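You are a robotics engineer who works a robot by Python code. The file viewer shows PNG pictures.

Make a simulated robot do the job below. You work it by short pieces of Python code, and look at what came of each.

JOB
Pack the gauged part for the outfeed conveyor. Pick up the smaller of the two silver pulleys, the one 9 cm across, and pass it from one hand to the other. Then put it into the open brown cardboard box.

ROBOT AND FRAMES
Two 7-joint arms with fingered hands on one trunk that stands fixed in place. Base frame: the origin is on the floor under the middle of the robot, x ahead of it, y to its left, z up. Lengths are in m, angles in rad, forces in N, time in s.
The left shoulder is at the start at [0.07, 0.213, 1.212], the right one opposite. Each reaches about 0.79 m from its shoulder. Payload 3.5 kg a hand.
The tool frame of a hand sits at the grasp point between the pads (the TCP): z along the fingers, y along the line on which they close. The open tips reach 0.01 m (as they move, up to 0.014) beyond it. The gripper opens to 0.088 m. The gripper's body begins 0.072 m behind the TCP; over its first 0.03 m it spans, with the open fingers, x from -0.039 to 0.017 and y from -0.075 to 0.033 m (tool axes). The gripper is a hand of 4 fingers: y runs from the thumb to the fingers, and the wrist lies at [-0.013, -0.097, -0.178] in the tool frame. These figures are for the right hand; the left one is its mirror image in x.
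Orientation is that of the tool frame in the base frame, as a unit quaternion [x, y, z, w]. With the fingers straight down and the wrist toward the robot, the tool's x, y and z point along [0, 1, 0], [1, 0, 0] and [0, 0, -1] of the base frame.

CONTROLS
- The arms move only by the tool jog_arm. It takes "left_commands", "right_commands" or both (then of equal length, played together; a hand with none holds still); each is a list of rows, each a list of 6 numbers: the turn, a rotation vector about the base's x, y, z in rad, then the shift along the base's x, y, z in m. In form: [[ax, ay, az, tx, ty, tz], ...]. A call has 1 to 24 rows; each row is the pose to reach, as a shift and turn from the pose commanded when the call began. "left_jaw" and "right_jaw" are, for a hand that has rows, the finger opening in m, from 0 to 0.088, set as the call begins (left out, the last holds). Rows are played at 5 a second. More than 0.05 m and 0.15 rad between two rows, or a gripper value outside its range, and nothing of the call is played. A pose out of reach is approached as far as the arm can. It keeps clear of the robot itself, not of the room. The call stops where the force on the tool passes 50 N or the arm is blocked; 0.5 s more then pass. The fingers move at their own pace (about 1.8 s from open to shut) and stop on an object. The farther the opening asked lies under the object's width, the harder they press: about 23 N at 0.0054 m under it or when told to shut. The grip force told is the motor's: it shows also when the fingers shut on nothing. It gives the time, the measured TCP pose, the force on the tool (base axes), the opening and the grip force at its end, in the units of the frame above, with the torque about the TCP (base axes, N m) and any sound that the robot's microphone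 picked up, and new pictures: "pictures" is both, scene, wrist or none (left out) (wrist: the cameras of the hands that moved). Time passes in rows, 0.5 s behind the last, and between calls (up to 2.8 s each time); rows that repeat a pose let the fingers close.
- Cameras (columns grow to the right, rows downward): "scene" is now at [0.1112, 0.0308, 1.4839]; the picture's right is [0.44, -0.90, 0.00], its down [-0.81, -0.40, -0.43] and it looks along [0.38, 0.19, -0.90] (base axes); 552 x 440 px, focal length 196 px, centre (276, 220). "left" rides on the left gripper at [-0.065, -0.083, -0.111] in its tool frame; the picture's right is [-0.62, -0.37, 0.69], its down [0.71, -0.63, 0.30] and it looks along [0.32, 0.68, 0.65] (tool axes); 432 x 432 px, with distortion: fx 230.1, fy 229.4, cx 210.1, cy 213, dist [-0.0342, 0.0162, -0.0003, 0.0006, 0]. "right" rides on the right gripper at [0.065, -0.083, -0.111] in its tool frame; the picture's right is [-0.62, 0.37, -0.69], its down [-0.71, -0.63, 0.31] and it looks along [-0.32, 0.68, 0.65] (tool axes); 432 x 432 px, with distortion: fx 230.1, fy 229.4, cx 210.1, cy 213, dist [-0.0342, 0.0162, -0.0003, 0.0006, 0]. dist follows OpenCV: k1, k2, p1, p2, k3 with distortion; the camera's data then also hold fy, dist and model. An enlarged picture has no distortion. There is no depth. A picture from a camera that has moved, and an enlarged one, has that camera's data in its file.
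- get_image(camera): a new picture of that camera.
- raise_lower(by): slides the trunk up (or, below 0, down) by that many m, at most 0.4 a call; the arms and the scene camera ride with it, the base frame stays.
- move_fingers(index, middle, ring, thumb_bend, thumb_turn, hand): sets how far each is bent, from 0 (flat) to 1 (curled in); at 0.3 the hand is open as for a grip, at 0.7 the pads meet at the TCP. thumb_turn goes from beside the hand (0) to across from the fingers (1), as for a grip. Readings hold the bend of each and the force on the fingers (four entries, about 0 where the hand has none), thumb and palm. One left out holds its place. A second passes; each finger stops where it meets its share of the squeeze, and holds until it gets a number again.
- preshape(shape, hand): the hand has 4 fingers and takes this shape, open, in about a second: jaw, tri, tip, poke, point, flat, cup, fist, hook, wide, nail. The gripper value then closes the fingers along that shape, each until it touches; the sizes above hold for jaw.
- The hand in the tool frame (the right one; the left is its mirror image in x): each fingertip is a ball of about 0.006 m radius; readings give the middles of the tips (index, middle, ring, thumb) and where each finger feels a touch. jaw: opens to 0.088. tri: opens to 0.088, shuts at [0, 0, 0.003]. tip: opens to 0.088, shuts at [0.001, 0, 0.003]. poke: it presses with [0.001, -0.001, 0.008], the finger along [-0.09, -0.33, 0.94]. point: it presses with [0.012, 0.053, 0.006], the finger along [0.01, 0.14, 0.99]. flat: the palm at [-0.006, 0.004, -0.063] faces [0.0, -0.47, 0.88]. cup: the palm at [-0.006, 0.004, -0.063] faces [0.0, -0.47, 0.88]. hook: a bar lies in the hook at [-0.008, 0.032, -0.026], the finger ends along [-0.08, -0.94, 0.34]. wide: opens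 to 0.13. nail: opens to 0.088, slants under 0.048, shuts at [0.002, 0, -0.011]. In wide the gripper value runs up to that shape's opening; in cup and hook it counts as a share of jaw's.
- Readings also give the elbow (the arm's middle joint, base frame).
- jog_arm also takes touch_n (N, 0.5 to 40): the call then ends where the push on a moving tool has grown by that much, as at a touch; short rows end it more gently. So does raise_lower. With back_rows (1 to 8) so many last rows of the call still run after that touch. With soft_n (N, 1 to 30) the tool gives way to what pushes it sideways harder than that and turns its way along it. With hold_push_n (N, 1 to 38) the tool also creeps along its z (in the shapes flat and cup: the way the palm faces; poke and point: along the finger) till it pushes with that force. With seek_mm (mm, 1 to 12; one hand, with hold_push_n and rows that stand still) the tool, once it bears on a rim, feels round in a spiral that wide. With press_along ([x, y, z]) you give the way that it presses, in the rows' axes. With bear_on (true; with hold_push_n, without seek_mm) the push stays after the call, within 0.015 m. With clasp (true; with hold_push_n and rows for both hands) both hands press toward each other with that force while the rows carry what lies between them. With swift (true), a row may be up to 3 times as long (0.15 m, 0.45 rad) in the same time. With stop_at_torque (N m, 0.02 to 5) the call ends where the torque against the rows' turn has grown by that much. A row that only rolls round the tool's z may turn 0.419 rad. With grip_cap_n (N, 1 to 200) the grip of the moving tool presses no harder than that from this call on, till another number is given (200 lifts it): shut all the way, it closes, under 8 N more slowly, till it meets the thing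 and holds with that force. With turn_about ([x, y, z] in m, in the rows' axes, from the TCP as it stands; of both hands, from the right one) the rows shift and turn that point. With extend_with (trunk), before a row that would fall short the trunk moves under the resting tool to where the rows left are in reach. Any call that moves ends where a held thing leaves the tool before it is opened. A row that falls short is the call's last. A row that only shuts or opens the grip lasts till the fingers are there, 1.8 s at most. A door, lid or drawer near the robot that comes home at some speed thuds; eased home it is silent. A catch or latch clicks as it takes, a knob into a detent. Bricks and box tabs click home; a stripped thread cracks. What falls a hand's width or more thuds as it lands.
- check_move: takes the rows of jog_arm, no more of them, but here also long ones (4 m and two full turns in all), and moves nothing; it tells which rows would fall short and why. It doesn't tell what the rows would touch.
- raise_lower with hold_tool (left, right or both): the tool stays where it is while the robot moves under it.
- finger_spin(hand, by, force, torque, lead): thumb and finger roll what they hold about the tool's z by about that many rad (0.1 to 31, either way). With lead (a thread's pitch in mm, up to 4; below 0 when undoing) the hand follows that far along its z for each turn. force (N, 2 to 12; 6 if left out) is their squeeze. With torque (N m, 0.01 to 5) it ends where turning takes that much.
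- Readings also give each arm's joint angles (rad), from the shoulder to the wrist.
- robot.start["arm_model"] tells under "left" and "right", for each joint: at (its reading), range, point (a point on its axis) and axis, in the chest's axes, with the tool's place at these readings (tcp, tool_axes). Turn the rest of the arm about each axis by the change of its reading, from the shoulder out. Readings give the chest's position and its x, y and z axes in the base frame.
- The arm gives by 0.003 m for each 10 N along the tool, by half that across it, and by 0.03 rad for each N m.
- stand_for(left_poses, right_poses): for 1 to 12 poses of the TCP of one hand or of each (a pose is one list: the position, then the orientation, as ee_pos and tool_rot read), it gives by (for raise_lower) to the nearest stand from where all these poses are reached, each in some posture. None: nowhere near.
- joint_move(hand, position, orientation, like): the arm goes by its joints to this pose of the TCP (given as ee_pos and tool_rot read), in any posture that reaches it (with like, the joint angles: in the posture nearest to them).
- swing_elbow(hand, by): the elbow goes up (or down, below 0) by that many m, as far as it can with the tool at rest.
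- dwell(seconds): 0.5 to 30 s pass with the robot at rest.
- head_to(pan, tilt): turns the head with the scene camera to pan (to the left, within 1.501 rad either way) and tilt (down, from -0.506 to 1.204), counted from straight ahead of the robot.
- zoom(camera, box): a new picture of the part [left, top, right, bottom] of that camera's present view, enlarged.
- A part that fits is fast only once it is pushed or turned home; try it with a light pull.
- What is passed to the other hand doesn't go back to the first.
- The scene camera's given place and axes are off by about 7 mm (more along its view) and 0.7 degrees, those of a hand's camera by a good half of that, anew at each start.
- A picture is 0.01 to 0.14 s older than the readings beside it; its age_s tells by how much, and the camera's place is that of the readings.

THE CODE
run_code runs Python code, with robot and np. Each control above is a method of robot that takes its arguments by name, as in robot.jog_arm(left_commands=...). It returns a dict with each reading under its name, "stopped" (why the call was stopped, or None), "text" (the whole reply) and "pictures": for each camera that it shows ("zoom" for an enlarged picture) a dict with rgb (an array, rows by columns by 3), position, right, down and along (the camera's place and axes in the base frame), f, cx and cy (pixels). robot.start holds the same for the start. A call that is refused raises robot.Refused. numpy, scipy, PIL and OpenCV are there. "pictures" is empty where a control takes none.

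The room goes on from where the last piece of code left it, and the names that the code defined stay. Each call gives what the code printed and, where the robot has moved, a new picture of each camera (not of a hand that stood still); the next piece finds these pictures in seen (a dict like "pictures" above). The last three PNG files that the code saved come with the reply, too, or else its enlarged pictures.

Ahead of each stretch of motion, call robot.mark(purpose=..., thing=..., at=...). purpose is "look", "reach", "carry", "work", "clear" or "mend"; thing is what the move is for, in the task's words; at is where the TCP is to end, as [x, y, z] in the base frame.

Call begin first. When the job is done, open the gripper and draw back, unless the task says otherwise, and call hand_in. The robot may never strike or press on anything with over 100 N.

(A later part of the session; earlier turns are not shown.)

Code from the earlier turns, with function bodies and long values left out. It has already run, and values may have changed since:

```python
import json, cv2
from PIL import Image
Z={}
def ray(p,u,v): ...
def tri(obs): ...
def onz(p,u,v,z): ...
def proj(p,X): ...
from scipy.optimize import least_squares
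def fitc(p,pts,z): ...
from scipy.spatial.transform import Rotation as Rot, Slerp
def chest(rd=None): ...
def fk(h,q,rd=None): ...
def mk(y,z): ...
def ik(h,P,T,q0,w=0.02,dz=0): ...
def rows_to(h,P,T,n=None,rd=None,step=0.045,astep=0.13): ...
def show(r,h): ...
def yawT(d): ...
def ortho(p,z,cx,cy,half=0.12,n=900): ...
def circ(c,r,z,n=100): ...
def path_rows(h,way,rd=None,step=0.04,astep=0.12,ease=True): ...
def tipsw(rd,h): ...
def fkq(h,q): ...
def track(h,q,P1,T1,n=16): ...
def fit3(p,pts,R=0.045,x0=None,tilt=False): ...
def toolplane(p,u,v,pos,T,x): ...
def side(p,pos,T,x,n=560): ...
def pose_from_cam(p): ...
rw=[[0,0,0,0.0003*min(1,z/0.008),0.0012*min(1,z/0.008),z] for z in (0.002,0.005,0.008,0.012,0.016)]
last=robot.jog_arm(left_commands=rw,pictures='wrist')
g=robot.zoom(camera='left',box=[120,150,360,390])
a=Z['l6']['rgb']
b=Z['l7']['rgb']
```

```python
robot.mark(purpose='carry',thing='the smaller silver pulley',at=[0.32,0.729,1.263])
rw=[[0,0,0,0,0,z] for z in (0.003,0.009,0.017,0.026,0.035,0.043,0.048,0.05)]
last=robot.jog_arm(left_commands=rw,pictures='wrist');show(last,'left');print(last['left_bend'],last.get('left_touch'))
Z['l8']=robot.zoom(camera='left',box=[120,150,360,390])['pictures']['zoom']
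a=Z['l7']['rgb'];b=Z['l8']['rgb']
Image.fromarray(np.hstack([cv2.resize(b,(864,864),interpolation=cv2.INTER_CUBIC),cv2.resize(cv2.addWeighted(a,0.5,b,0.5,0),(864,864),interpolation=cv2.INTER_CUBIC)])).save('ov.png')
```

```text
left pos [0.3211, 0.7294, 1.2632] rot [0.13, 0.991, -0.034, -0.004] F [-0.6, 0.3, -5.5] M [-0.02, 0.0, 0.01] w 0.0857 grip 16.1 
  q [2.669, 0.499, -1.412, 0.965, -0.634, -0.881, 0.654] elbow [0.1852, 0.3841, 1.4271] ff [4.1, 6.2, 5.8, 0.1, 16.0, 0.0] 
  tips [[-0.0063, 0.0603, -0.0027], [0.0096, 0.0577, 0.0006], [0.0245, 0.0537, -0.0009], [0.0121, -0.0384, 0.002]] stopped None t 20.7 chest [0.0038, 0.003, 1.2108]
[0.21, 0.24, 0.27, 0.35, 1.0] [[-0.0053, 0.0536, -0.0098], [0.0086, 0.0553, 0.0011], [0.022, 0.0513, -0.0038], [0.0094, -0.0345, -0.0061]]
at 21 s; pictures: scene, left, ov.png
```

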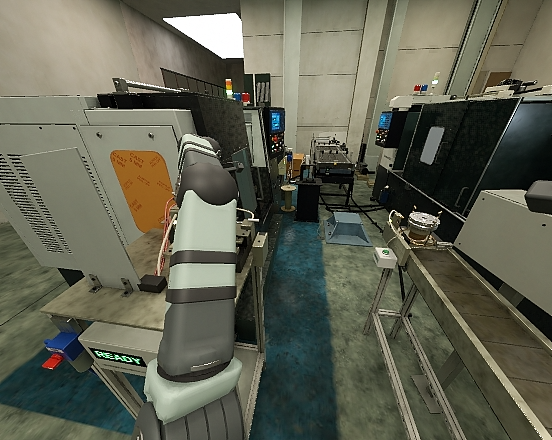

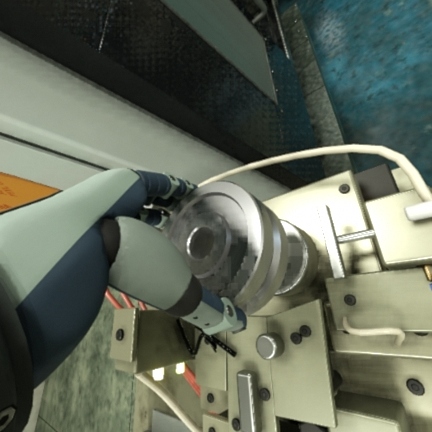

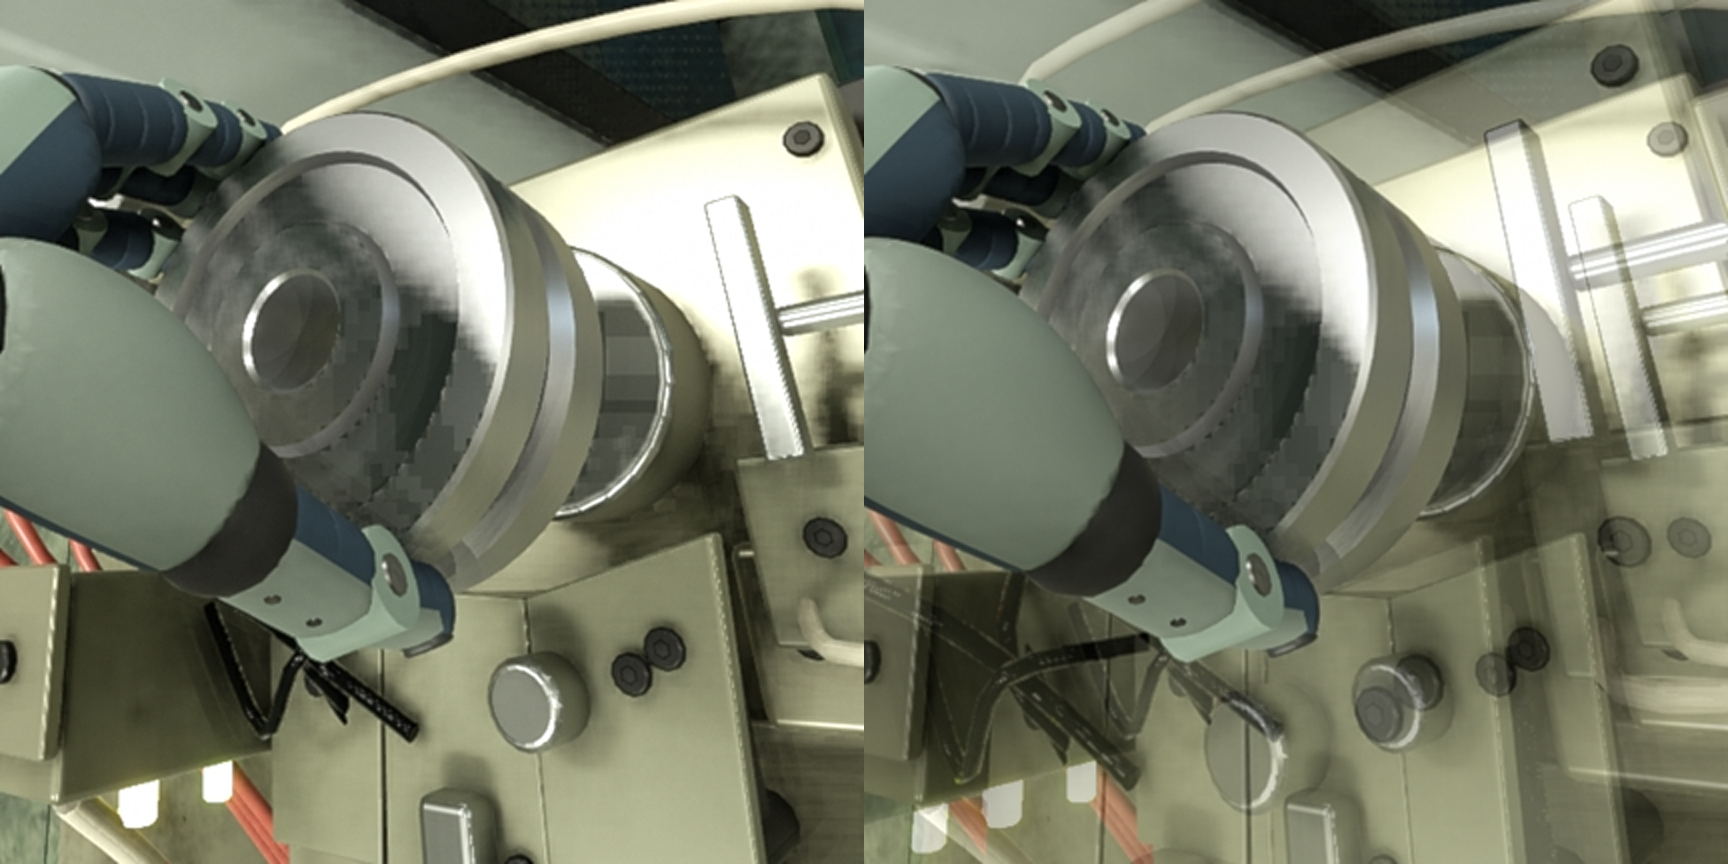

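```python
def poseof(rd,h): return np.array(rd[h+'_ee_pos']),Rot.from_quat(rd[h+'_tool_rot']).as_matrix()
def cam_in(p,pos,T):
    q=dict(p);q['position']=T.T@(np.array(p['position'])-pos)
    for k in ('right','down','along'): q[k]=T.T@np.array(p[k])
    return q
pL,TL=poseof(last,'left')
rim8=np.array([(160,290),(190,228),(235,170),(285,130),(355,111),(420,128),(468,170),(500,235),(515,320),(508,400),(482,475),(440,537)])/2
hub8=np.array([(241,345),(255,295),(300,267),(335,290),(341,325),(322,375),(280,396),(250,378)])/2
ct=cam_in(Z['l8'],pL,TL)
def fitpul(p,sets,x0,n0):
    def f(q):
        n=n0+np.cross(n0,[1,0,0.1])*q[3]+np.cross(n0,np.cross(n0,[1,0,0.1]))*q[4];n/=np.linalg.norm(n);out=[]
        for pts,R in sets:
            R=R if R else q[5]
            for u,v in pts:
                o,d=ray(p,u,v);out.append(np.linalg.norm(o+d*((q[:3]-o)@n)/(d@n)-q[:3])-R)
        f.n=n;return out+[1e-3*(q[5]-0.012)]
    r=least_squares(f,[*x0,0,0,0.012]);f(r.x);return r.x[:3],f.n,r.x[5],np.abs(r.fun).max()
cL,nL,rb,err=fitpul(ct,[(rim8,0.045),(hub8,None)],[0.004,0.01,-0.01],np.array([0,0,1.]));print(cL,nL,rb,err)
def TL_of(psi,phi):
    psi,phi=np.radians([psi,phi])
    return mk([np.cos(psi)*np.cos(phi),np.sin(psi)*np.cos(phi),-np.sin(phi)],[-np.cos(psi)*np.sin(phi),-np.sin(psi)*np.sin(phi),-np.cos(phi)])
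def bez(Ps,t):
    Q=np.array(Ps,float)
    while len(Q)>1: Q=Q[:-1]*(1-t)+Q[1:]*t
    return Q[0]
def torows(h,poses,rd=None):
    p0,T0=poseof(rd or last,h)
    return [list(map(float,np.r_[Rot.from_matrix(T@T0.T).as_rotvec(),P-p0])) for P,T in poses]
def steps(rw):
    a=np.vstack([np.zeros(6),rw]);R=Rot.from_rotvec(a[:,:3])
    return np.linalg.norm(np.diff(a[:,3:],axis=0),axis=1).max(),(R[1:]*R[:-1].inv()).magnitude().max()
def plan(H,psi,phi,n=24,back=0.10):
    pR,TR=poseof(last,'right');ts=np.arange(1,n+1)/n;ts=0.35*ts+0.65*(3*ts**2-2*ts**3)
    PL=[(bez([pL,[0.35,0.55,1.33],[0.46,0.28,1.26],H],t),TL_of(75+(psi-75)*t,4+(phi-4)*t**1.2)) for t in ts]
    TH=PL[-1][1];a=TH[:,2];TRh=mk(-TH[:,0] if TH[0,0]<0 else TH[:,0],-a)
    PRe=np.array(H)+TH@cL+a*(0.022+back)
    rv=Rot.from_matrix(TRh@TR.T).as_rotvec()
    PR=[(bez([pR,[0.48,-0.08,1.31],PRe],t),Rot.from_rotvec(rv*t).as_matrix()@TR) for t in ts]
    return PL,PR
for H,psi,phi in [([0.47,0.04,1.19],110,110),([0.47,0.04,1.19],105,100)]:
    PL,PR=plan(H,psi,phi);rl=torows('left',PL);rr=torows('right',PR);print(steps(rl),steps(rr),PR[-1][0])
    print(robot.check_move(left_commands=rl,right_commands=rr)['text'])
    for h,PP in (('left',PL),('right',PR)):
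        q=np.array(last[h+'_joint angles'])
        for i,(P,T) in enumerate(PP):
            q,_,w,m=track(h,q,P,T,1)
            if i%6==5: print(h,i,q.round(2),round(w,4),fkq(h,q)[3][3].round(3))
```

```text
[ 0.0003  0.0083 -0.0117] [0.0432 0.0284 0.9987] 0.012364340370337868 0.0019564896661153526
(np.float64(0.041879737612178135), np.float64(0.11367559246821514)) (np.float64(0.008283344068071323), np.float64(0.0697520720164459)) [ 0.5062 -0.0601  1.2199]
every row is in reach
left fingertips at the last pose, as now bent (base frame): [[0.481, 0.025, 1.131], [0.467, 0.017, 1.135], [0.453, 0.015, 1.138], [0.454, 0.046, 1.225]]
right fingertips at the last pose, as now bent (base frame): [[0.55, -0.042, 1.225], [0.552, -0.045, 1.212], [0.555, -0.052, 1.2], [0.458, -0.078, 1.221]]
left 5 [ 2.73  0.36 -1.23  1.04 -0.66 -1.24  0.89] 0.0 [0.186 0.341 1.453]
left 11 [ 2.97  0.35 -0.61  1.38 -0.46 -1.55  1.41] 0.0015 [0.141 0.329 1.476]
left 17 [ 2.96  0.55 -0.19  1.93 -0.6  -0.87  1.98] 0.0001 [0.143 0.371 1.452]
left 23 [ 2.55  0.57  0.16  2.18 -0.71 -0.13  1.85] 0.0 [0.234 0.369 1.405]
right 5 [ 2.75  0.24  1.13  1.48  1.08 -0.64 -0.16] 0.0 [ 0.195 -0.259  1.477]
right 11 [ 2.52  0.67  1.25  1.72  0.86 -0.5  -0.09] 0.0 [ 0.224 -0.374  1.408]
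right 17 [ 2.18  0.93  1.32  1.82  0.52 -0.46 -0.1 ] 0.0 [ 0.238 -0.433  1.319]
right 23 [ 1.93  0.98  1.34  1.81  0.24 -0.48 -0.12] 0.0 [ 0.248 -0.443  1.271]
(np.float64(0.041879737612178135), np.float64(0.10249036917137266)) (np.float64(0.00934564289575325), np.float64(0.07813754953093952)) [ 0.4982 -0.0664  1.201 ]
every row is in reach
left fingertips at the last pose, as now bent (base frame): [[0.477, 0.034, 1.128], [0.463, 0.026, 1.132], [0.449, 0.025, 1.136], [0.457, 0.041, 1.227]]
right fingertips at the last pose, as now bent (base frame): [[0.544, -0.053, 1.207], [0.545, -0.054, 1.193], [0.546, -0.059, 1.18], [0.448, -0.08, 1.202]]
left 5 [ 2.73  0.33 -1.26  1.07 -0.67 -1.2   0.88] 0.0 [0.188 0.335 1.455]
left 11 [ 2.94  0.28 -0.66  1.39 -0.54 -1.52  1.4 ] 0.0 [0.149 0.311 1.481]
left 17 [ 2.94  0.45 -0.17  1.86 -0.61 -0.98  1.98] 0.0001 [0.152 0.347 1.464]
left 23 [ 2.65  0.48  0.14  2.1  -0.64 -0.32  1.97] 0.0 [0.222 0.345 1.431]
right 5 [ 2.74  0.27  1.15  1.51  1.08 -0.61 -0.12] 0.0 [ 0.196 -0.267  1.474]
right 11 [ 2.48  0.74  1.28  1.81  0.83 -0.42 -0.  ] 0.0 [ 0.222 -0.392  1.392]
right 17 [ 2.1   1.04  1.33  1.95  0.4  -0.33 -0.02] 0.0 [ 0.225 -0.452  1.292]
right 23 [ 1.81  1.08  1.32  1.93  0.04 -0.35 -0.06] 0.0 [ 0.232 -0.46   1.242]
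at 21 s; pictures: scene
```

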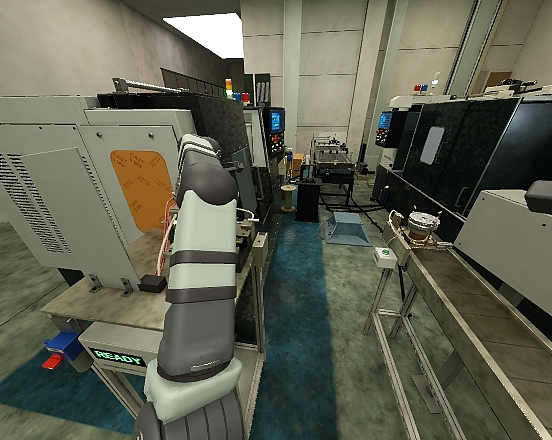

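```python
H=[0.47,0.04,1.19]
robot.mark(purpose='carry',thing='the smaller silver pulley',at=H)
last=robot.preshape(shape='wide',hand='right');show(last,'left')
pL,TL=poseof(last,'left')
PL,PR=plan(H,110,110,back=0.085);rl=torows('left',PL);rr=torows('right',PR)
last=robot.jog_arm(left_commands=rl,right_commands=rr,right_jaw=0.127);show(last,'left');show(last,'right');print(last['left_bend'],last.get('left_touch'))
if last['stopped'] is None:
    last=robot.head_to(pan=-0.2,tilt=0.72)
```

```text
left pos [0.3213, 0.7296, 1.2631] rot [0.13, 0.991, -0.033, -0.004] F [0.4, 0.4, -6.3] M [-0.08, -0.04, -0.01] w 0.0857 grip 16.1 
  q [2.669, 0.497, -1.412, 0.965, -0.634, -0.88, 0.654] elbow [0.1852, 0.3841, 1.4271] ff [4.2, 6.1, 5.8, 0.1, 16.0, 0.0] 
  tips [[-0.0063, 0.0603, -0.0027], [0.0096, 0.0577, 0.0006], [0.0245, 0.0537, -0.0009], [0.0121, -0.0384, 0.002]] stopped None t 21.6 chest [0.0038, 0.0031, 1.2108]
left pos [0.4697, 0.0398, 1.1896] rot [0.102, -0.563, 0.808, -0.143] F [0.0, 0.0, -5.1] M [0.02, 0.03, 0.02] w 0.0852 grip 15.4 
  q [2.581, 0.375, -0.019, 2.185, -0.963, -0.084, 1.902] elbow [0.2402, 0.3235, 1.4298] ff [5.1, 7.0, 6.5, 0.0, 12.5, 0.0] 
  tips [[-0.006, 0.0626, -0.0032], [0.0092, 0.0587, 0.0013], [0.0241, 0.0549, -0.001], [0.0132, -0.0371, 0.002]] stopped None t 27.6 chest [0.004, -0.0001, 1.2113]
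right pos [0.4998, -0.0484, 1.2154] rot [0.473, 0.67, 0.329, -0.469] F [1.2, 0.4, -0.2] M [-0.02, 0.0, 0.01] w 0.1263 grip 0.0 
  q [1.967, 0.976, 1.293, 1.859, 0.199, -0.426, -0.093] elbow [0.2454, -0.4417, 1.2736] ff [0.0, 0.1, 0.0, 0.0, 0.0, 0.0] 
  tips [[0.0048, 0.0699, -0.011], [-0.0092, 0.0685, -0.01], [-0.0232, 0.0701, -0.0127], [-0.0004, -0.0694, -0.011]] stopped None t 27.6 chest [0.004, -0.0001, 1.2113]
[0.2, 0.24, 0.26, 0.35, 1.0] [[-0.0064, 0.055, -0.009], [0.009, 0.0561, 0.0011], [0.0229, 0.0515, -0.0021], [0.0117, -0.0339, -0.0039]]
at 29 s; pictures: scene, right, left
```

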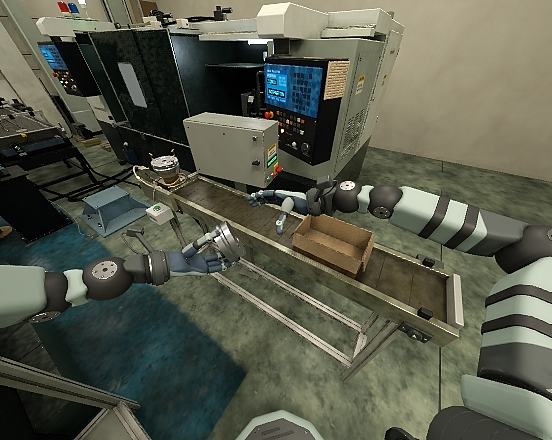

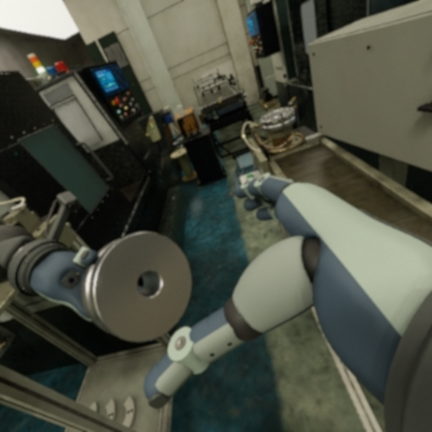

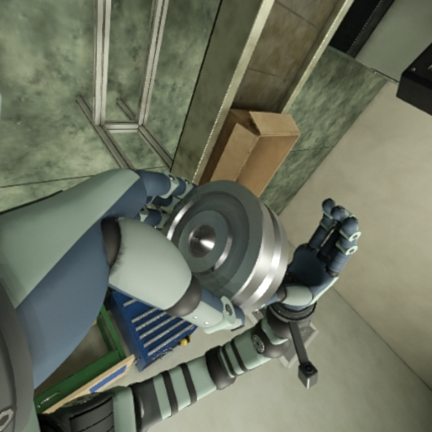

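```python
Z['r9']=robot.zoom(camera='right',box=[70,215,210,355])['pictures']['zoom']
Z['l9']=robot.zoom(camera='left',box=[155,170,305,320])['pictures']['zoom']
Z['s9']=robot.zoom(camera='scene',box=[185,175,310,275])['pictures']['zoom']
Image.fromarray(Z['r9']['rgb']).resize((1080,1080),Image.LANCZOS).save('r9.png')
Image.fromarray(Z['l9']['rgb']).resize((1080,1080),Image.LANCZOS).save('l9.png')
Image.fromarray(Z['s9']['rgb']).resize((1104,880),Image.LANCZOS).save('s9.png')
S9=last['pictures']['scene']
```

```text
at 29 s; pictures: r9.png, l9.png, s9.png
```

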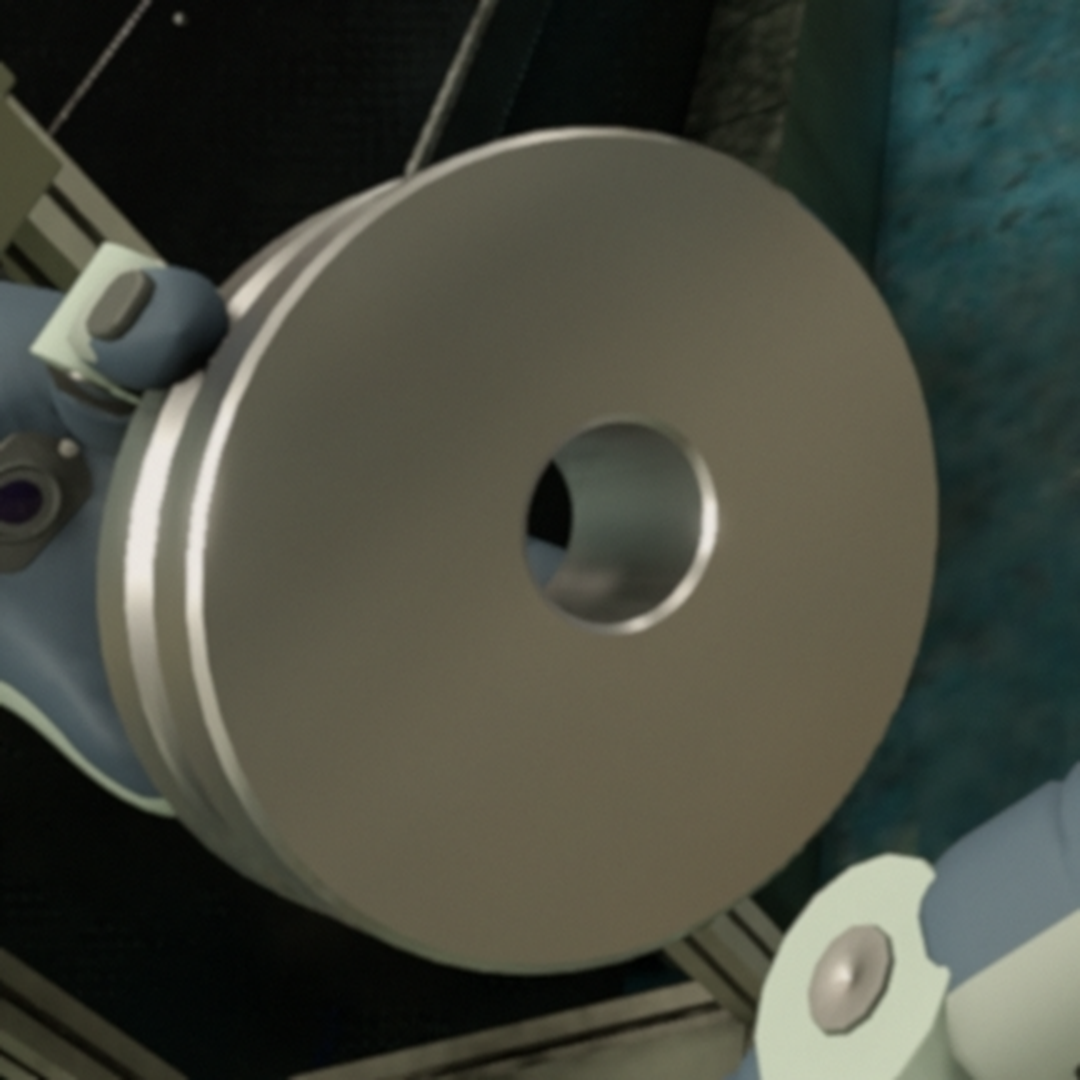

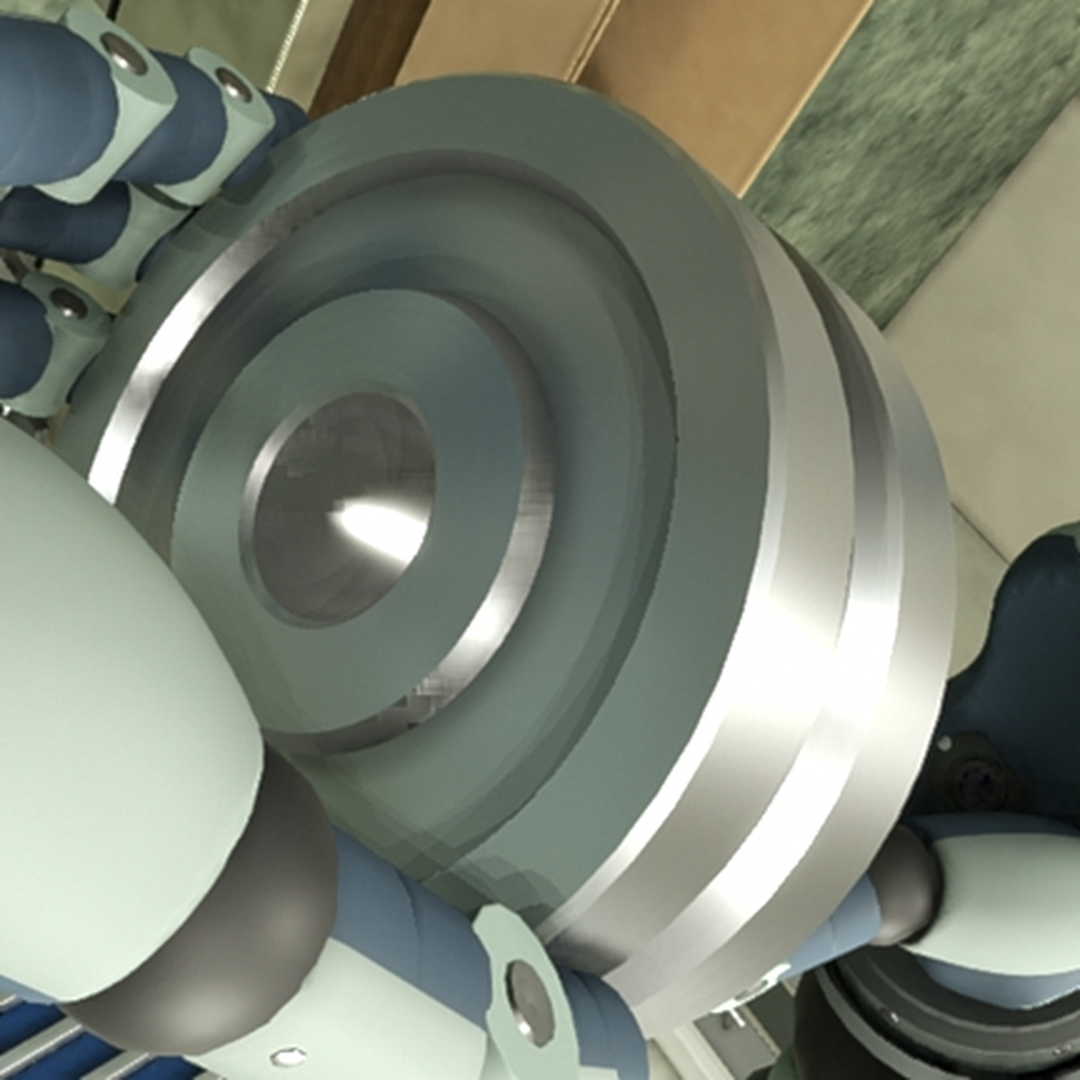

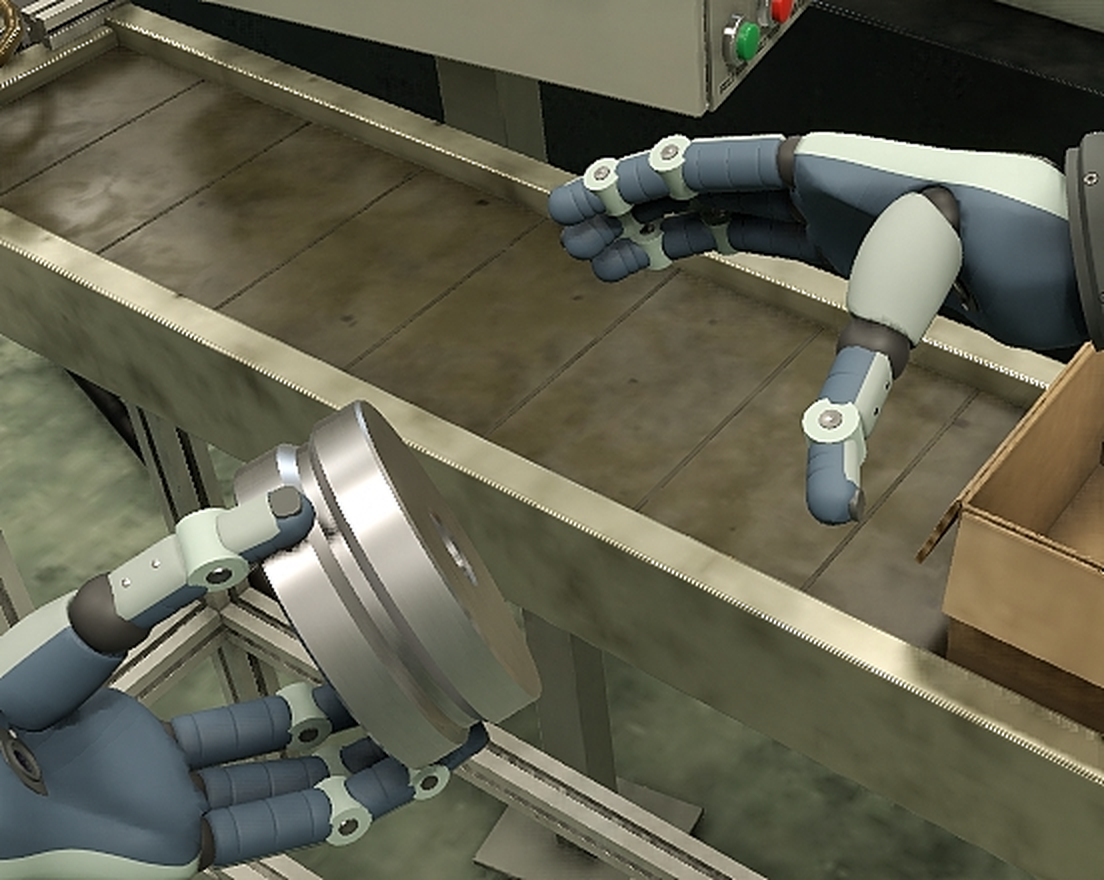

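```python
pL,TL=poseof(last,'left');pR,TR=poseof(last,'right')
rimR=np.array([(590,126),(690,141),(780,190),(860,270),(915,375),(938,500),(928,620),(890,735),(820,840),(730,912),(630,958),(530,973),(420,955),(320,895),(240,800),(197,690),(186,580),(198,470),(235,365),(300,265),(400,180),(490,143)])/2.5
hubR=np.array([(625,415),(690,440),(718,520),(695,595),(625,634),(555,606),(523,535),(550,450)])/2.5
rimL=np.array([(55,440),(112,320),(200,205),(310,120),(400,84),(490,72),(580,86),(665,132),(735,205),(775,310),(787,430),(775,560),(738,690),(680,800),(615,885),(550,945)])/2.5
hubL=np.array([(370,391),(420,410),(437,470),(422,545),(375,605),(315,630),(262,605),(238,530),(255,465),(305,412)])/2.5
cR_,nR_,rb,err=fitpul(Z['r9'],[(rimR,0.045),(hubR,None)],pL+TL@[0.004,0.01,0.023],TL[:,2]);print('right cam',cR_,nR_,rb,err,'in L',TL.T@(cR_-pL),TL.T@nR_)
cL_,nL_,rb,err=fitpul(Z['l9'],[(rimL,0.045),(hubL,None)],pL+TL@[0.004,0.01,-0.011],TL[:,2]);print('left cam',cL_,nL_,rb,err,'in L',TL.T@(cL_-pL),TL.T@nL_)
print('left-cam far face',cL_+0.033*nL_)
def circ3(c,n,r,k=80):
    T=mk([0.3,0.2,1],n);t=np.linspace(0,2*np.pi,k);return c+r*(np.outer(np.cos(t),T[:,0])+np.outer(np.sin(t),T[:,1]))
im=cv2.resize(Z['s9']['rgb'],(1104,880),interpolation=cv2.INTER_CUBIC)
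for c,n,col in [(cR_,nR_,(255,0,0)),(cL_,nL_,(0,255,0))]:
    for u,v in proj(Z['s9'],circ3(c,n,0.045))*2: cv2.circle(im,(int(u),int(v)),1,col,-1)
for h in ('left','right'):
    for u,v in proj(Z['s9'],tipsw(last,h))*2: cv2.circle(im,(int(u),int(v)),4,(255,255,0),-1)
Image.fromarray(im).save('ov.png')
print('L thumb in right cam',proj(Z['r9'],tipsw(last,'left')[3])*2.5)
zr=robot.zoom(camera='right',box=[130,150,390,410])['pictures']['zoom']
im=cv2.resize(zr['rgb'],(1080,1080),interpolation=cv2.INTER_CUBIC)
for X in tipsw(last,'right'):
    u,v=proj(zr,X)[0]*2.5;d=(X-zr['position'])@zr['along']
    cv2.circle(im,(int(u),int(v)),int(0.006/d*zr['f']*2.5),(255,0,0),1)
Image.fromarray(im).save('ov2.png')
```

```text
right cam [0.4743 0.0066 1.1829] [ 0.2533 -0.9041  0.3441] 0.011988315347269792 0.0009206473220807372 in L [0.0071 0.0173 0.028 ] [ 0.0761 -0.0018  0.9971]
left cam [0.4674 0.0481 1.1759] [ 0.2171 -0.917   0.3346] 0.011689963318460134 0.0006137152924569154 in L [-0.0007  0.0096 -0.0132] [0.1145 0.007  0.9934]
left-cam far face [0.4746 0.0178 1.187 ]
L thumb in right cam [[115.202  287.5397]]
at 29 s; pictures: ov.png, ov2.png
```

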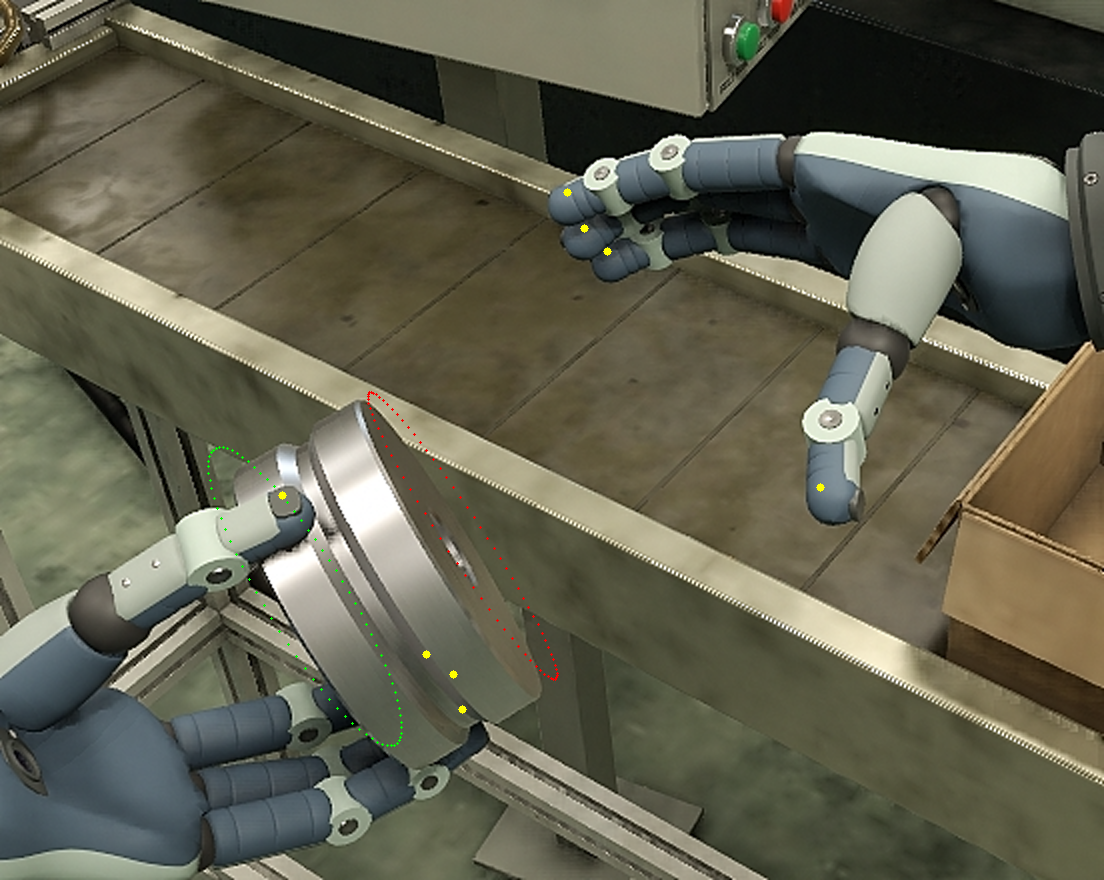

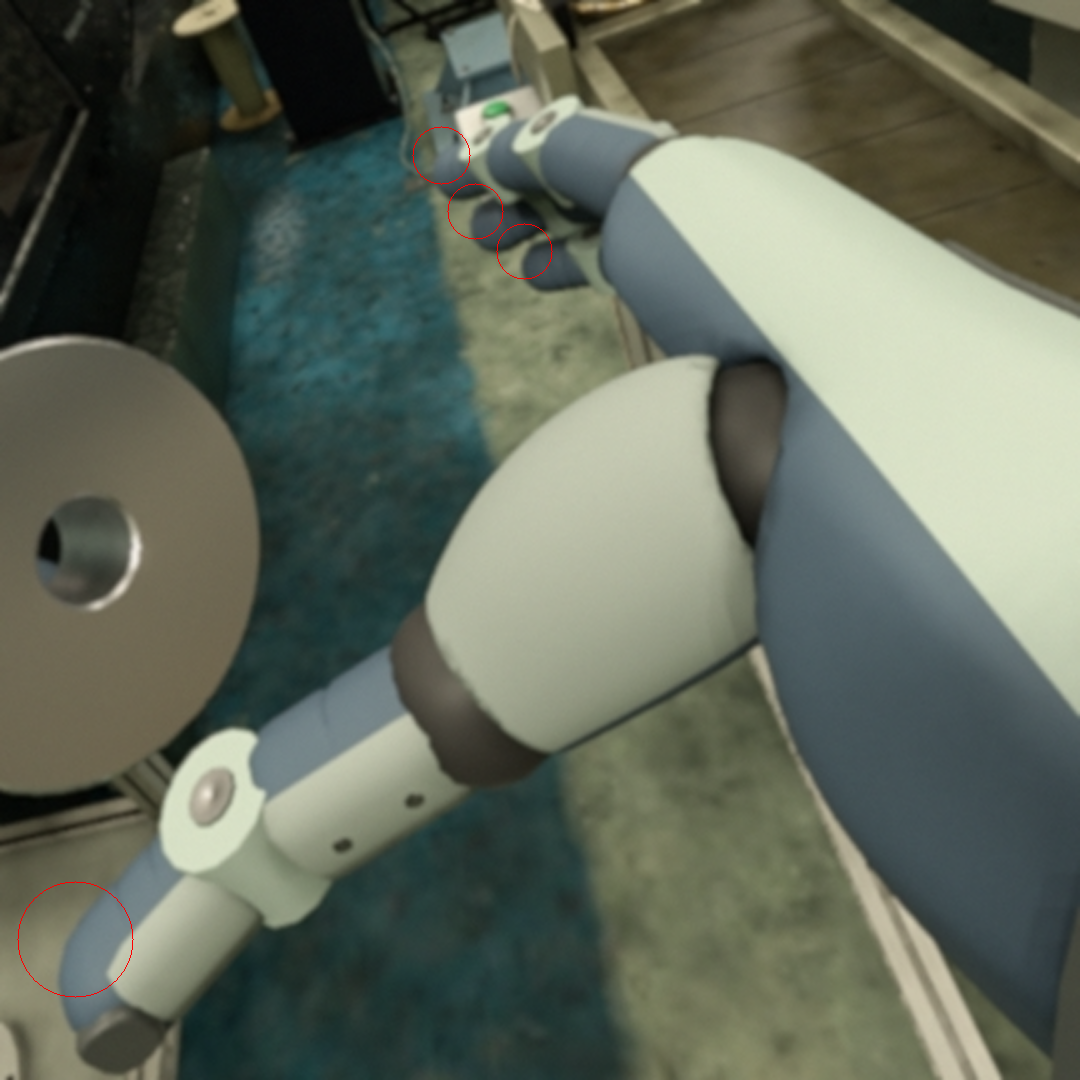

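```python
def adj(p,d):
    q=dict(p);R=Rot.from_rotvec(d[3:]).as_matrix();q['position']=np.array(p['position'])+d[:3]
    for k in ('right','down','along'): q[k]=R@np.array(p[k])
    return q
tL=tipsw(last,'left');tR=tipsw(last,'right')
sNear=np.array([(358,401),(385,420),(430,475),(490,570),(528,648),(541,690),(520,690)])/2
def miss(p,u,v,X):
    o,d=ray(p,u,v);w=X-o;return w-d*(w@d)
def onface(p,pts,c,n,R):
    out=[];E=proj(p,circ3(c,n,R,400));dist=(c-p['position'])@p['along']
    for u,v in pts:
        A=E[:-1];Bq=E[1:];tt=np.clip(((np.array([u,v])-A)*(Bq-A)).sum(1)/((Bq-A)**2).sum(1),0,1)
        out.append(np.linalg.norm(A+(Bq-A)*tt[:,None]-[u,v],axis=1).min()*dist/p['f'])
    return np.array(out)
touch=pL+np.array(last['left_touch'])@TL.T
def f(q):
    c=q[:3];n=TL@np.array([q[3],q[4],1]);n/=np.linalg.norm(n);R,th,rb=q[5:8]
    dl,dr,ds=q[8:14],q[14:20],q[20:26];o=[]
    l9,r9,s9,zr_=adj(Z['l9'],dl),adj(Z['r9'],dr),adj(Z['s9'],ds),adj(zr,dr)
    for p,pts,cc,RR in [(l9,rimL,c-th*n,R-0.0004),(l9,hubL,c-th*n,rb),(r9,rimR,c,R-0.0004),(r9,hubR,c,rb)]:
        for u,v in pts:
            oo,d=ray(p,u,v);o.append((np.linalg.norm(oo+d*((cc-oo)@n)/(d@n)-cc)-RR)/0.0006)
    o+=list(miss(s9,455/2,548/2,c)/0.001)
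    for p,(u,v),X,sg in [(zr_,(462/2.5,172/2.5),tR[0],.001),(zr_,(497/2.5,226/2.5),tR[1],.001),(zr_,(547/2.5,267/2.5),tR[2],.001),(zr_,(118/2.5,975/2.5),tR[3],.0015),(r9,(168/2.5,325/2.5),tL[3],.0015),
                         (s9,(568/2,207/2),tR[0],.001),(s9,(580/2,241/2),tR[1],.001),(s9,(612/2,263/2),tR[2],.001),(s9,(832/2,498/2),tR[3],.001),(s9,(290/2,512/2),tL[3],.001)]:
        o+=list(miss(p,u,v,X)/sg)
    for X in touch:
        w=X-c;o.append((np.linalg.norm(w-n*(w@n))-R+0.0007)/0.001)
    o+=[(R-0.045)/0.0015,(th-0.034)/0.001]
    o+=list(dl[:3]/0.003)+list(dl[3:]/0.006)+list(dr[:3]/0.003)+list(dr[3:]/0.006)+list(ds[:3]/0.006)+list(ds[3:]/0.01)
    return np.array(o)
sol=least_squares(f,np.r_[cR_,0.09,0,0.045,0.034,0.012,np.zeros(18)],x_scale=0.001)
q=sol.x;cF=q[:3];nF=TL@np.array([q[3],q[4],1]);nF/=np.linalg.norm(nF);dR=q[14:20];dS=q[20:26];dL=q[8:14]
print(cF,nF,'in L',TL.T@(cF-pL),q[3:8],'\n',dL,dR,dS,np.sqrt((sol.fun**2).mean()))
# right grip: mirror of the left's proven seat
ta=np.radians(3);T0=mk(TR[:,1],-nF)
Tr=mk(T0[:,1]*np.cos(ta)+T0[:,2]*np.sin(ta),T0[:,2]*np.cos(ta)-T0[:,1]*np.sin(ta))
GR=cF-Tr@np.array([-0.006,0.0075,-0.0125]);print(GR,Tr.T@(GR-pR))
rv=Rot.from_matrix(Tr@TR.T).as_rotvec()
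PRa=[(bez([pR,GR-Tr[:,2]*0.04,GR],t),Rot.from_rotvec(rv*min(1,t*1.5)).as_matrix()@TR) for t in (0.12,0.3,0.5,0.7,0.88,1)]
rr=torows('right',PRa);print(steps(rr),robot.check_move(right_commands=rr)['text'])
```

```text
[0.4731 0.0109 1.187 ] [ 0.2299 -0.9156  0.3297] in L [0.0068 0.0119 0.0252] [0.1025 0.0128 0.0455 0.0344 0.0119] 
 [-0.0023 -0.0046 -0.0002 -0.0015  0.0015  0.0022] [-0.0014  0.0029  0.0038  0.0064  0.0009 -0.0021] [ 0.0024  0.0035  0.0003  0.0047 -0.0044 -0.0118] 0.5829580204653398
[0.4618 0.0218 1.1884] [ 0.0006 -0.0148  0.083 ]
(np.float64(0.017096877996133197), np.float64(0.0127189683153775)) every row is in reach
right fingertips at the last pose, as now bent (base frame): [[0.531, 0.035, 1.198], [0.532, 0.031, 1.185], [0.535, 0.024, 1.172], [0.399, -0.009, 1.192]]
at 29 s; pictures: scene
```

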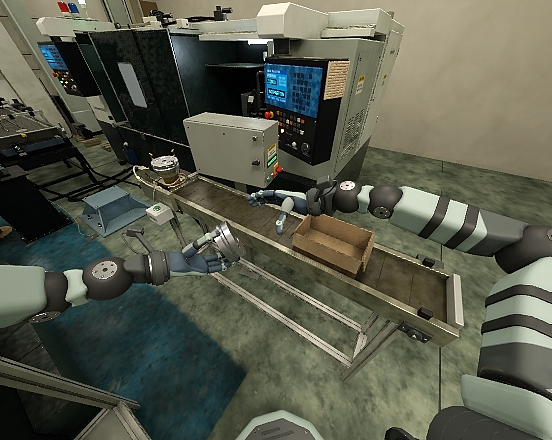

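```python
robot.mark(purpose='reach',thing='the smaller silver pulley, passed to the right hand',at=list(map(float,GR)))
last=robot.jog_arm(right_commands=rr,touch_n=4,pictures='both');show(last,'left');show(last,'right')
Z['s10']=robot.zoom(camera='scene',box=[185,190,295,280])['pictures']['zoom']
Image.fromarray(Z['s10']['rgb']).resize((1104,880),Image.LANCZOS).save('s10.png')
Z['r10']=robot.zoom(camera='right',box=[110,150,350,390])['pictures']['zoom']
im=cv2.resize(Z['r10']['rgb'],(864,864),interpolation=cv2.INTER_CUBIC)
for u,v in proj(adj(Z['r10'],dR),circ3(cF,nF,0.045))*2: cv2.circle(im,(int(u),int(v)),1,(255,0,0),-1)
Image.fromarray(im).save('ov.png')
pR,TR=poseof(last,'right');print(TR.T@(cF-pR))
```

```text
left pos [0.4698, 0.04, 1.1893] rot [0.101, -0.565, 0.807, -0.142] F [0.1, -0.5, -6.1] M [0.06, -0.01, -0.02] w 0.0852 grip 15.5 
  q [2.574, 0.375, -0.019, 2.185, -0.963, -0.08, 1.894] elbow [0.2434, 0.3226, 1.4296] ff [5.1, 7.0, 6.4, 0.1, 12.5, 0.1] 
  tips [[-0.006, 0.0626, -0.0032], [0.0092, 0.0587, 0.0013], [0.0241, 0.0549, -0.001], [0.0132, -0.0371, 0.002]] stopped None t 33.2 chest [0.0044, -0.0001, 1.2134]
right pos [0.4623, 0.0221, 1.1894] rot [0.478, 0.66, 0.346, -0.466] F [-0.1, 0.4, 0.1] M [0.02, 0.0, 0.0] w 0.1263 grip 0.1 
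  q [1.871, 0.89, 1.333, 2.065, 0.155, -0.082, -0.068] elbow [0.2688, -0.4235, 1.2696] ff [0.0, 0.0, 0.0, 0.0, 0.0, 0.0] 
  tips [[0.0048, 0.0699, -0.011], [-0.0092, 0.0685, -0.01], [-0.0232, 0.0701, -0.0127], [-0.0004, -0.0694, -0.011]] stopped None t 33.2 chest [0.0044, -0.0001, 1.2134]
[-0.0069  0.0069 -0.0123]
at 33 s; pictures: scene, right, s10.png, ov.png
```

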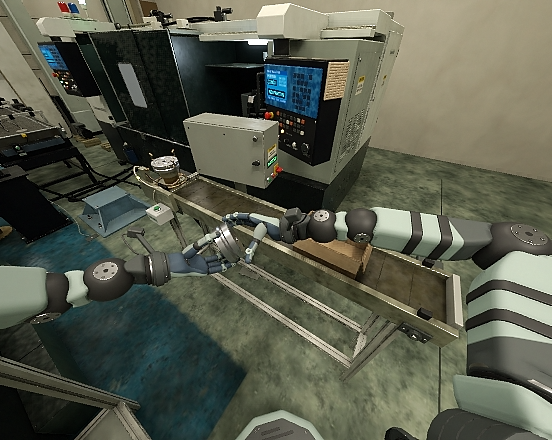

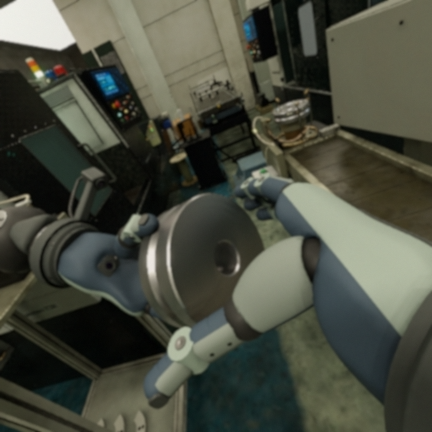

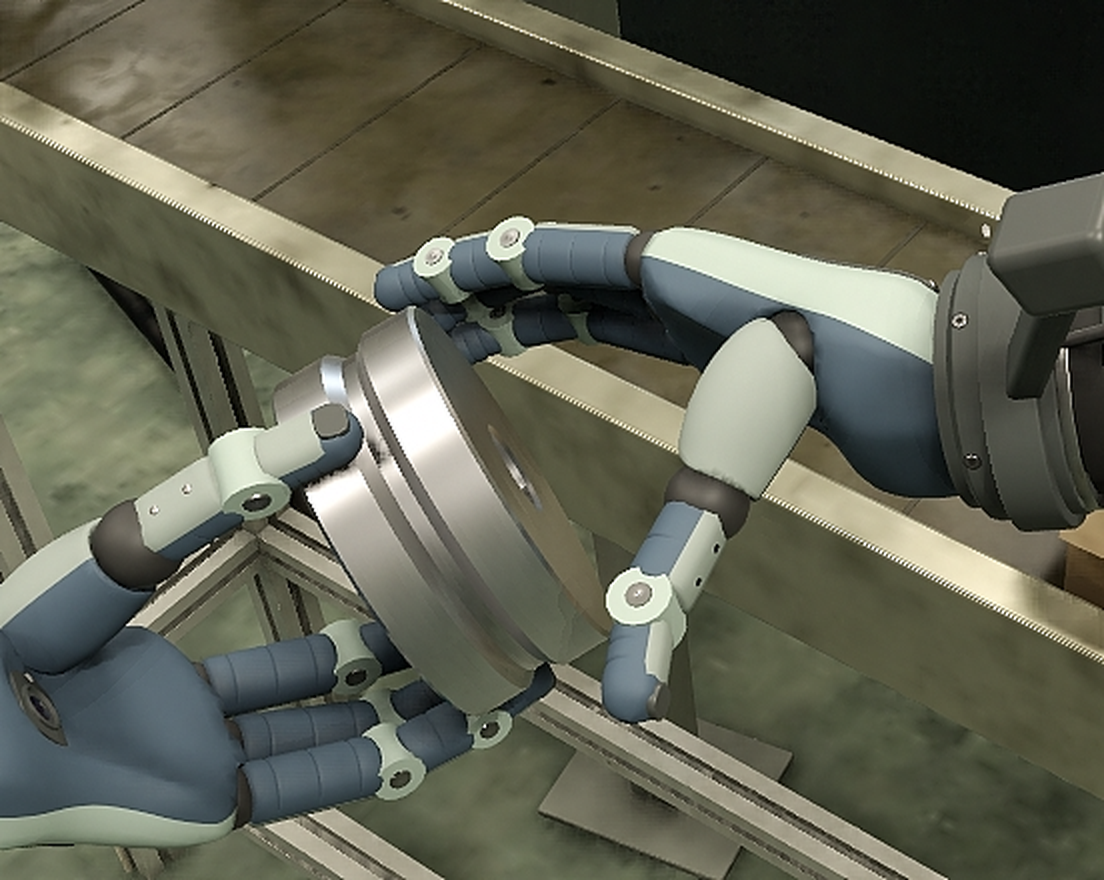

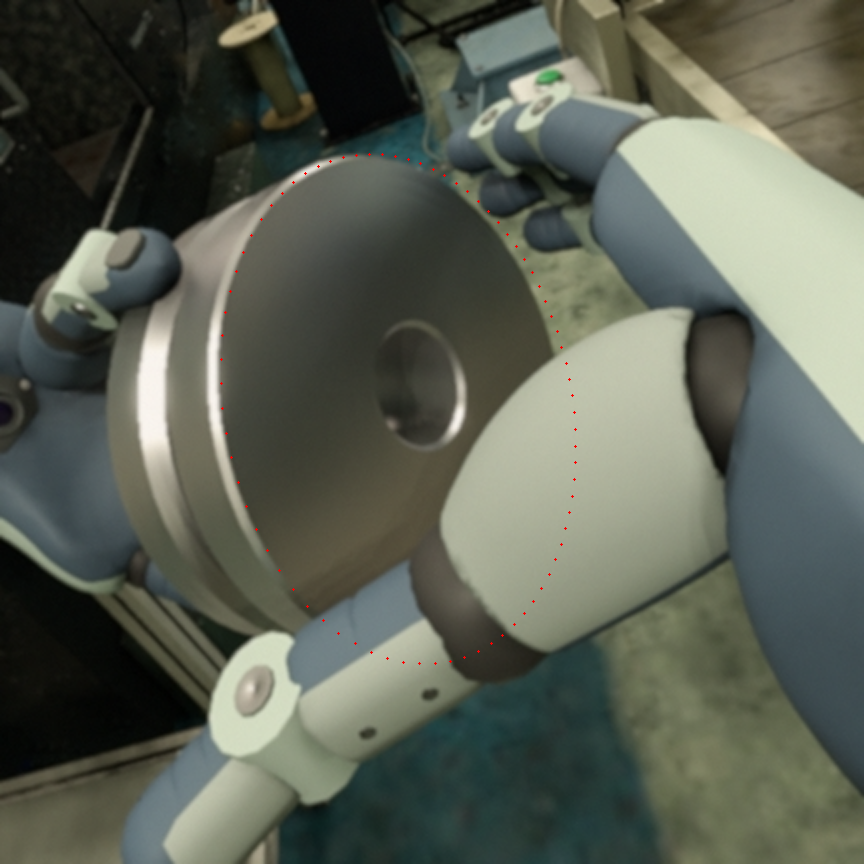

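```python
d=TR@np.array([0.0005,0,0.002])
last=robot.jog_arm(right_commands=[[0,0,0,*map(float,d)]])
last=robot.move_fingers(index=0.32,middle=0.32,ring=0.34,thumb_bend=0.62,hand='right');show(last,'left');show(last,'right')
print(last['right_bend'],last.get('right_touch'),last.get('left_touch'))
Z['s11']=robot.zoom(camera='scene',box=[185,190,295,280])['pictures']['zoom']
Image.fromarray(Z['s11']['rgb']).resize((1104,880),Image.LANCZOS).save('s10.png')
Z['r11']=robot.zoom(camera='right',box=[110,150,350,390])['pictures']['zoom']
Image.fromarray(Z['r11']['rgb']).resize((864,864),Image.LANCZOS).save('ov.png')
```

```text
left pos [0.4699, 0.0403, 1.1893] rot [0.101, -0.565, 0.807, -0.143] F [0.7, 2.0, -5.8] M [0.06, -0.01, 0.08] w 0.0855 grip 15.2 
  q [2.574, 0.377, -0.021, 2.185, -0.965, -0.082, 1.894] elbow [0.2434, 0.3226, 1.4296] ff [5.4, 6.9, 5.8, 0.0, 12.3, 0.1] 
  tips [[-0.006, 0.0626, -0.0032], [0.0092, 0.0587, 0.0013], [0.0241, 0.0549, -0.001], [0.0118, -0.0372, 0.0016]] stopped None t 35.1 chest [0.0043, -0.0004, 1.2134]
right pos [0.462, 0.0244, 1.1896] rot [0.478, 0.66, 0.346, -0.466] F [-1.2, -1.4, -0.2] M [0.01, 0.01, -0.03] w 0.0878 grip 18.1 
  q [1.871, 0.887, 1.335, 2.068, 0.155, -0.077, -0.066] elbow [0.2709, -0.4251, 1.2682] ff [4.5, 5.6, 6.4, 0.0, 19.1, 0.1] 
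  tips [[0.0054, 0.0632, -0.004], [-0.0082, 0.0584, -0.0006], [-0.0249, 0.0553, -0.0015], [-0.0114, -0.0388, 0.0018]] stopped None t 35.1 chest [0.0043, -0.0004, 1.2134]
[0.19, 0.25, 0.27, 0.33, 1.0] [[0.0058, 0.0518, -0.0151], [-0.0092, 0.054, 0.0], [-0.0227, 0.0513, -0.0025], [-0.0098, -0.0355, -0.0056]] [[-0.0055, 0.0554, -0.0103], [0.0083, 0.0558, 0.0015], [0.0225, 0.0525, -0.0031], [0.0116, -0.0333, -0.003]]
at 35 s; pictures: scene, right, s10.png, ov.png
```

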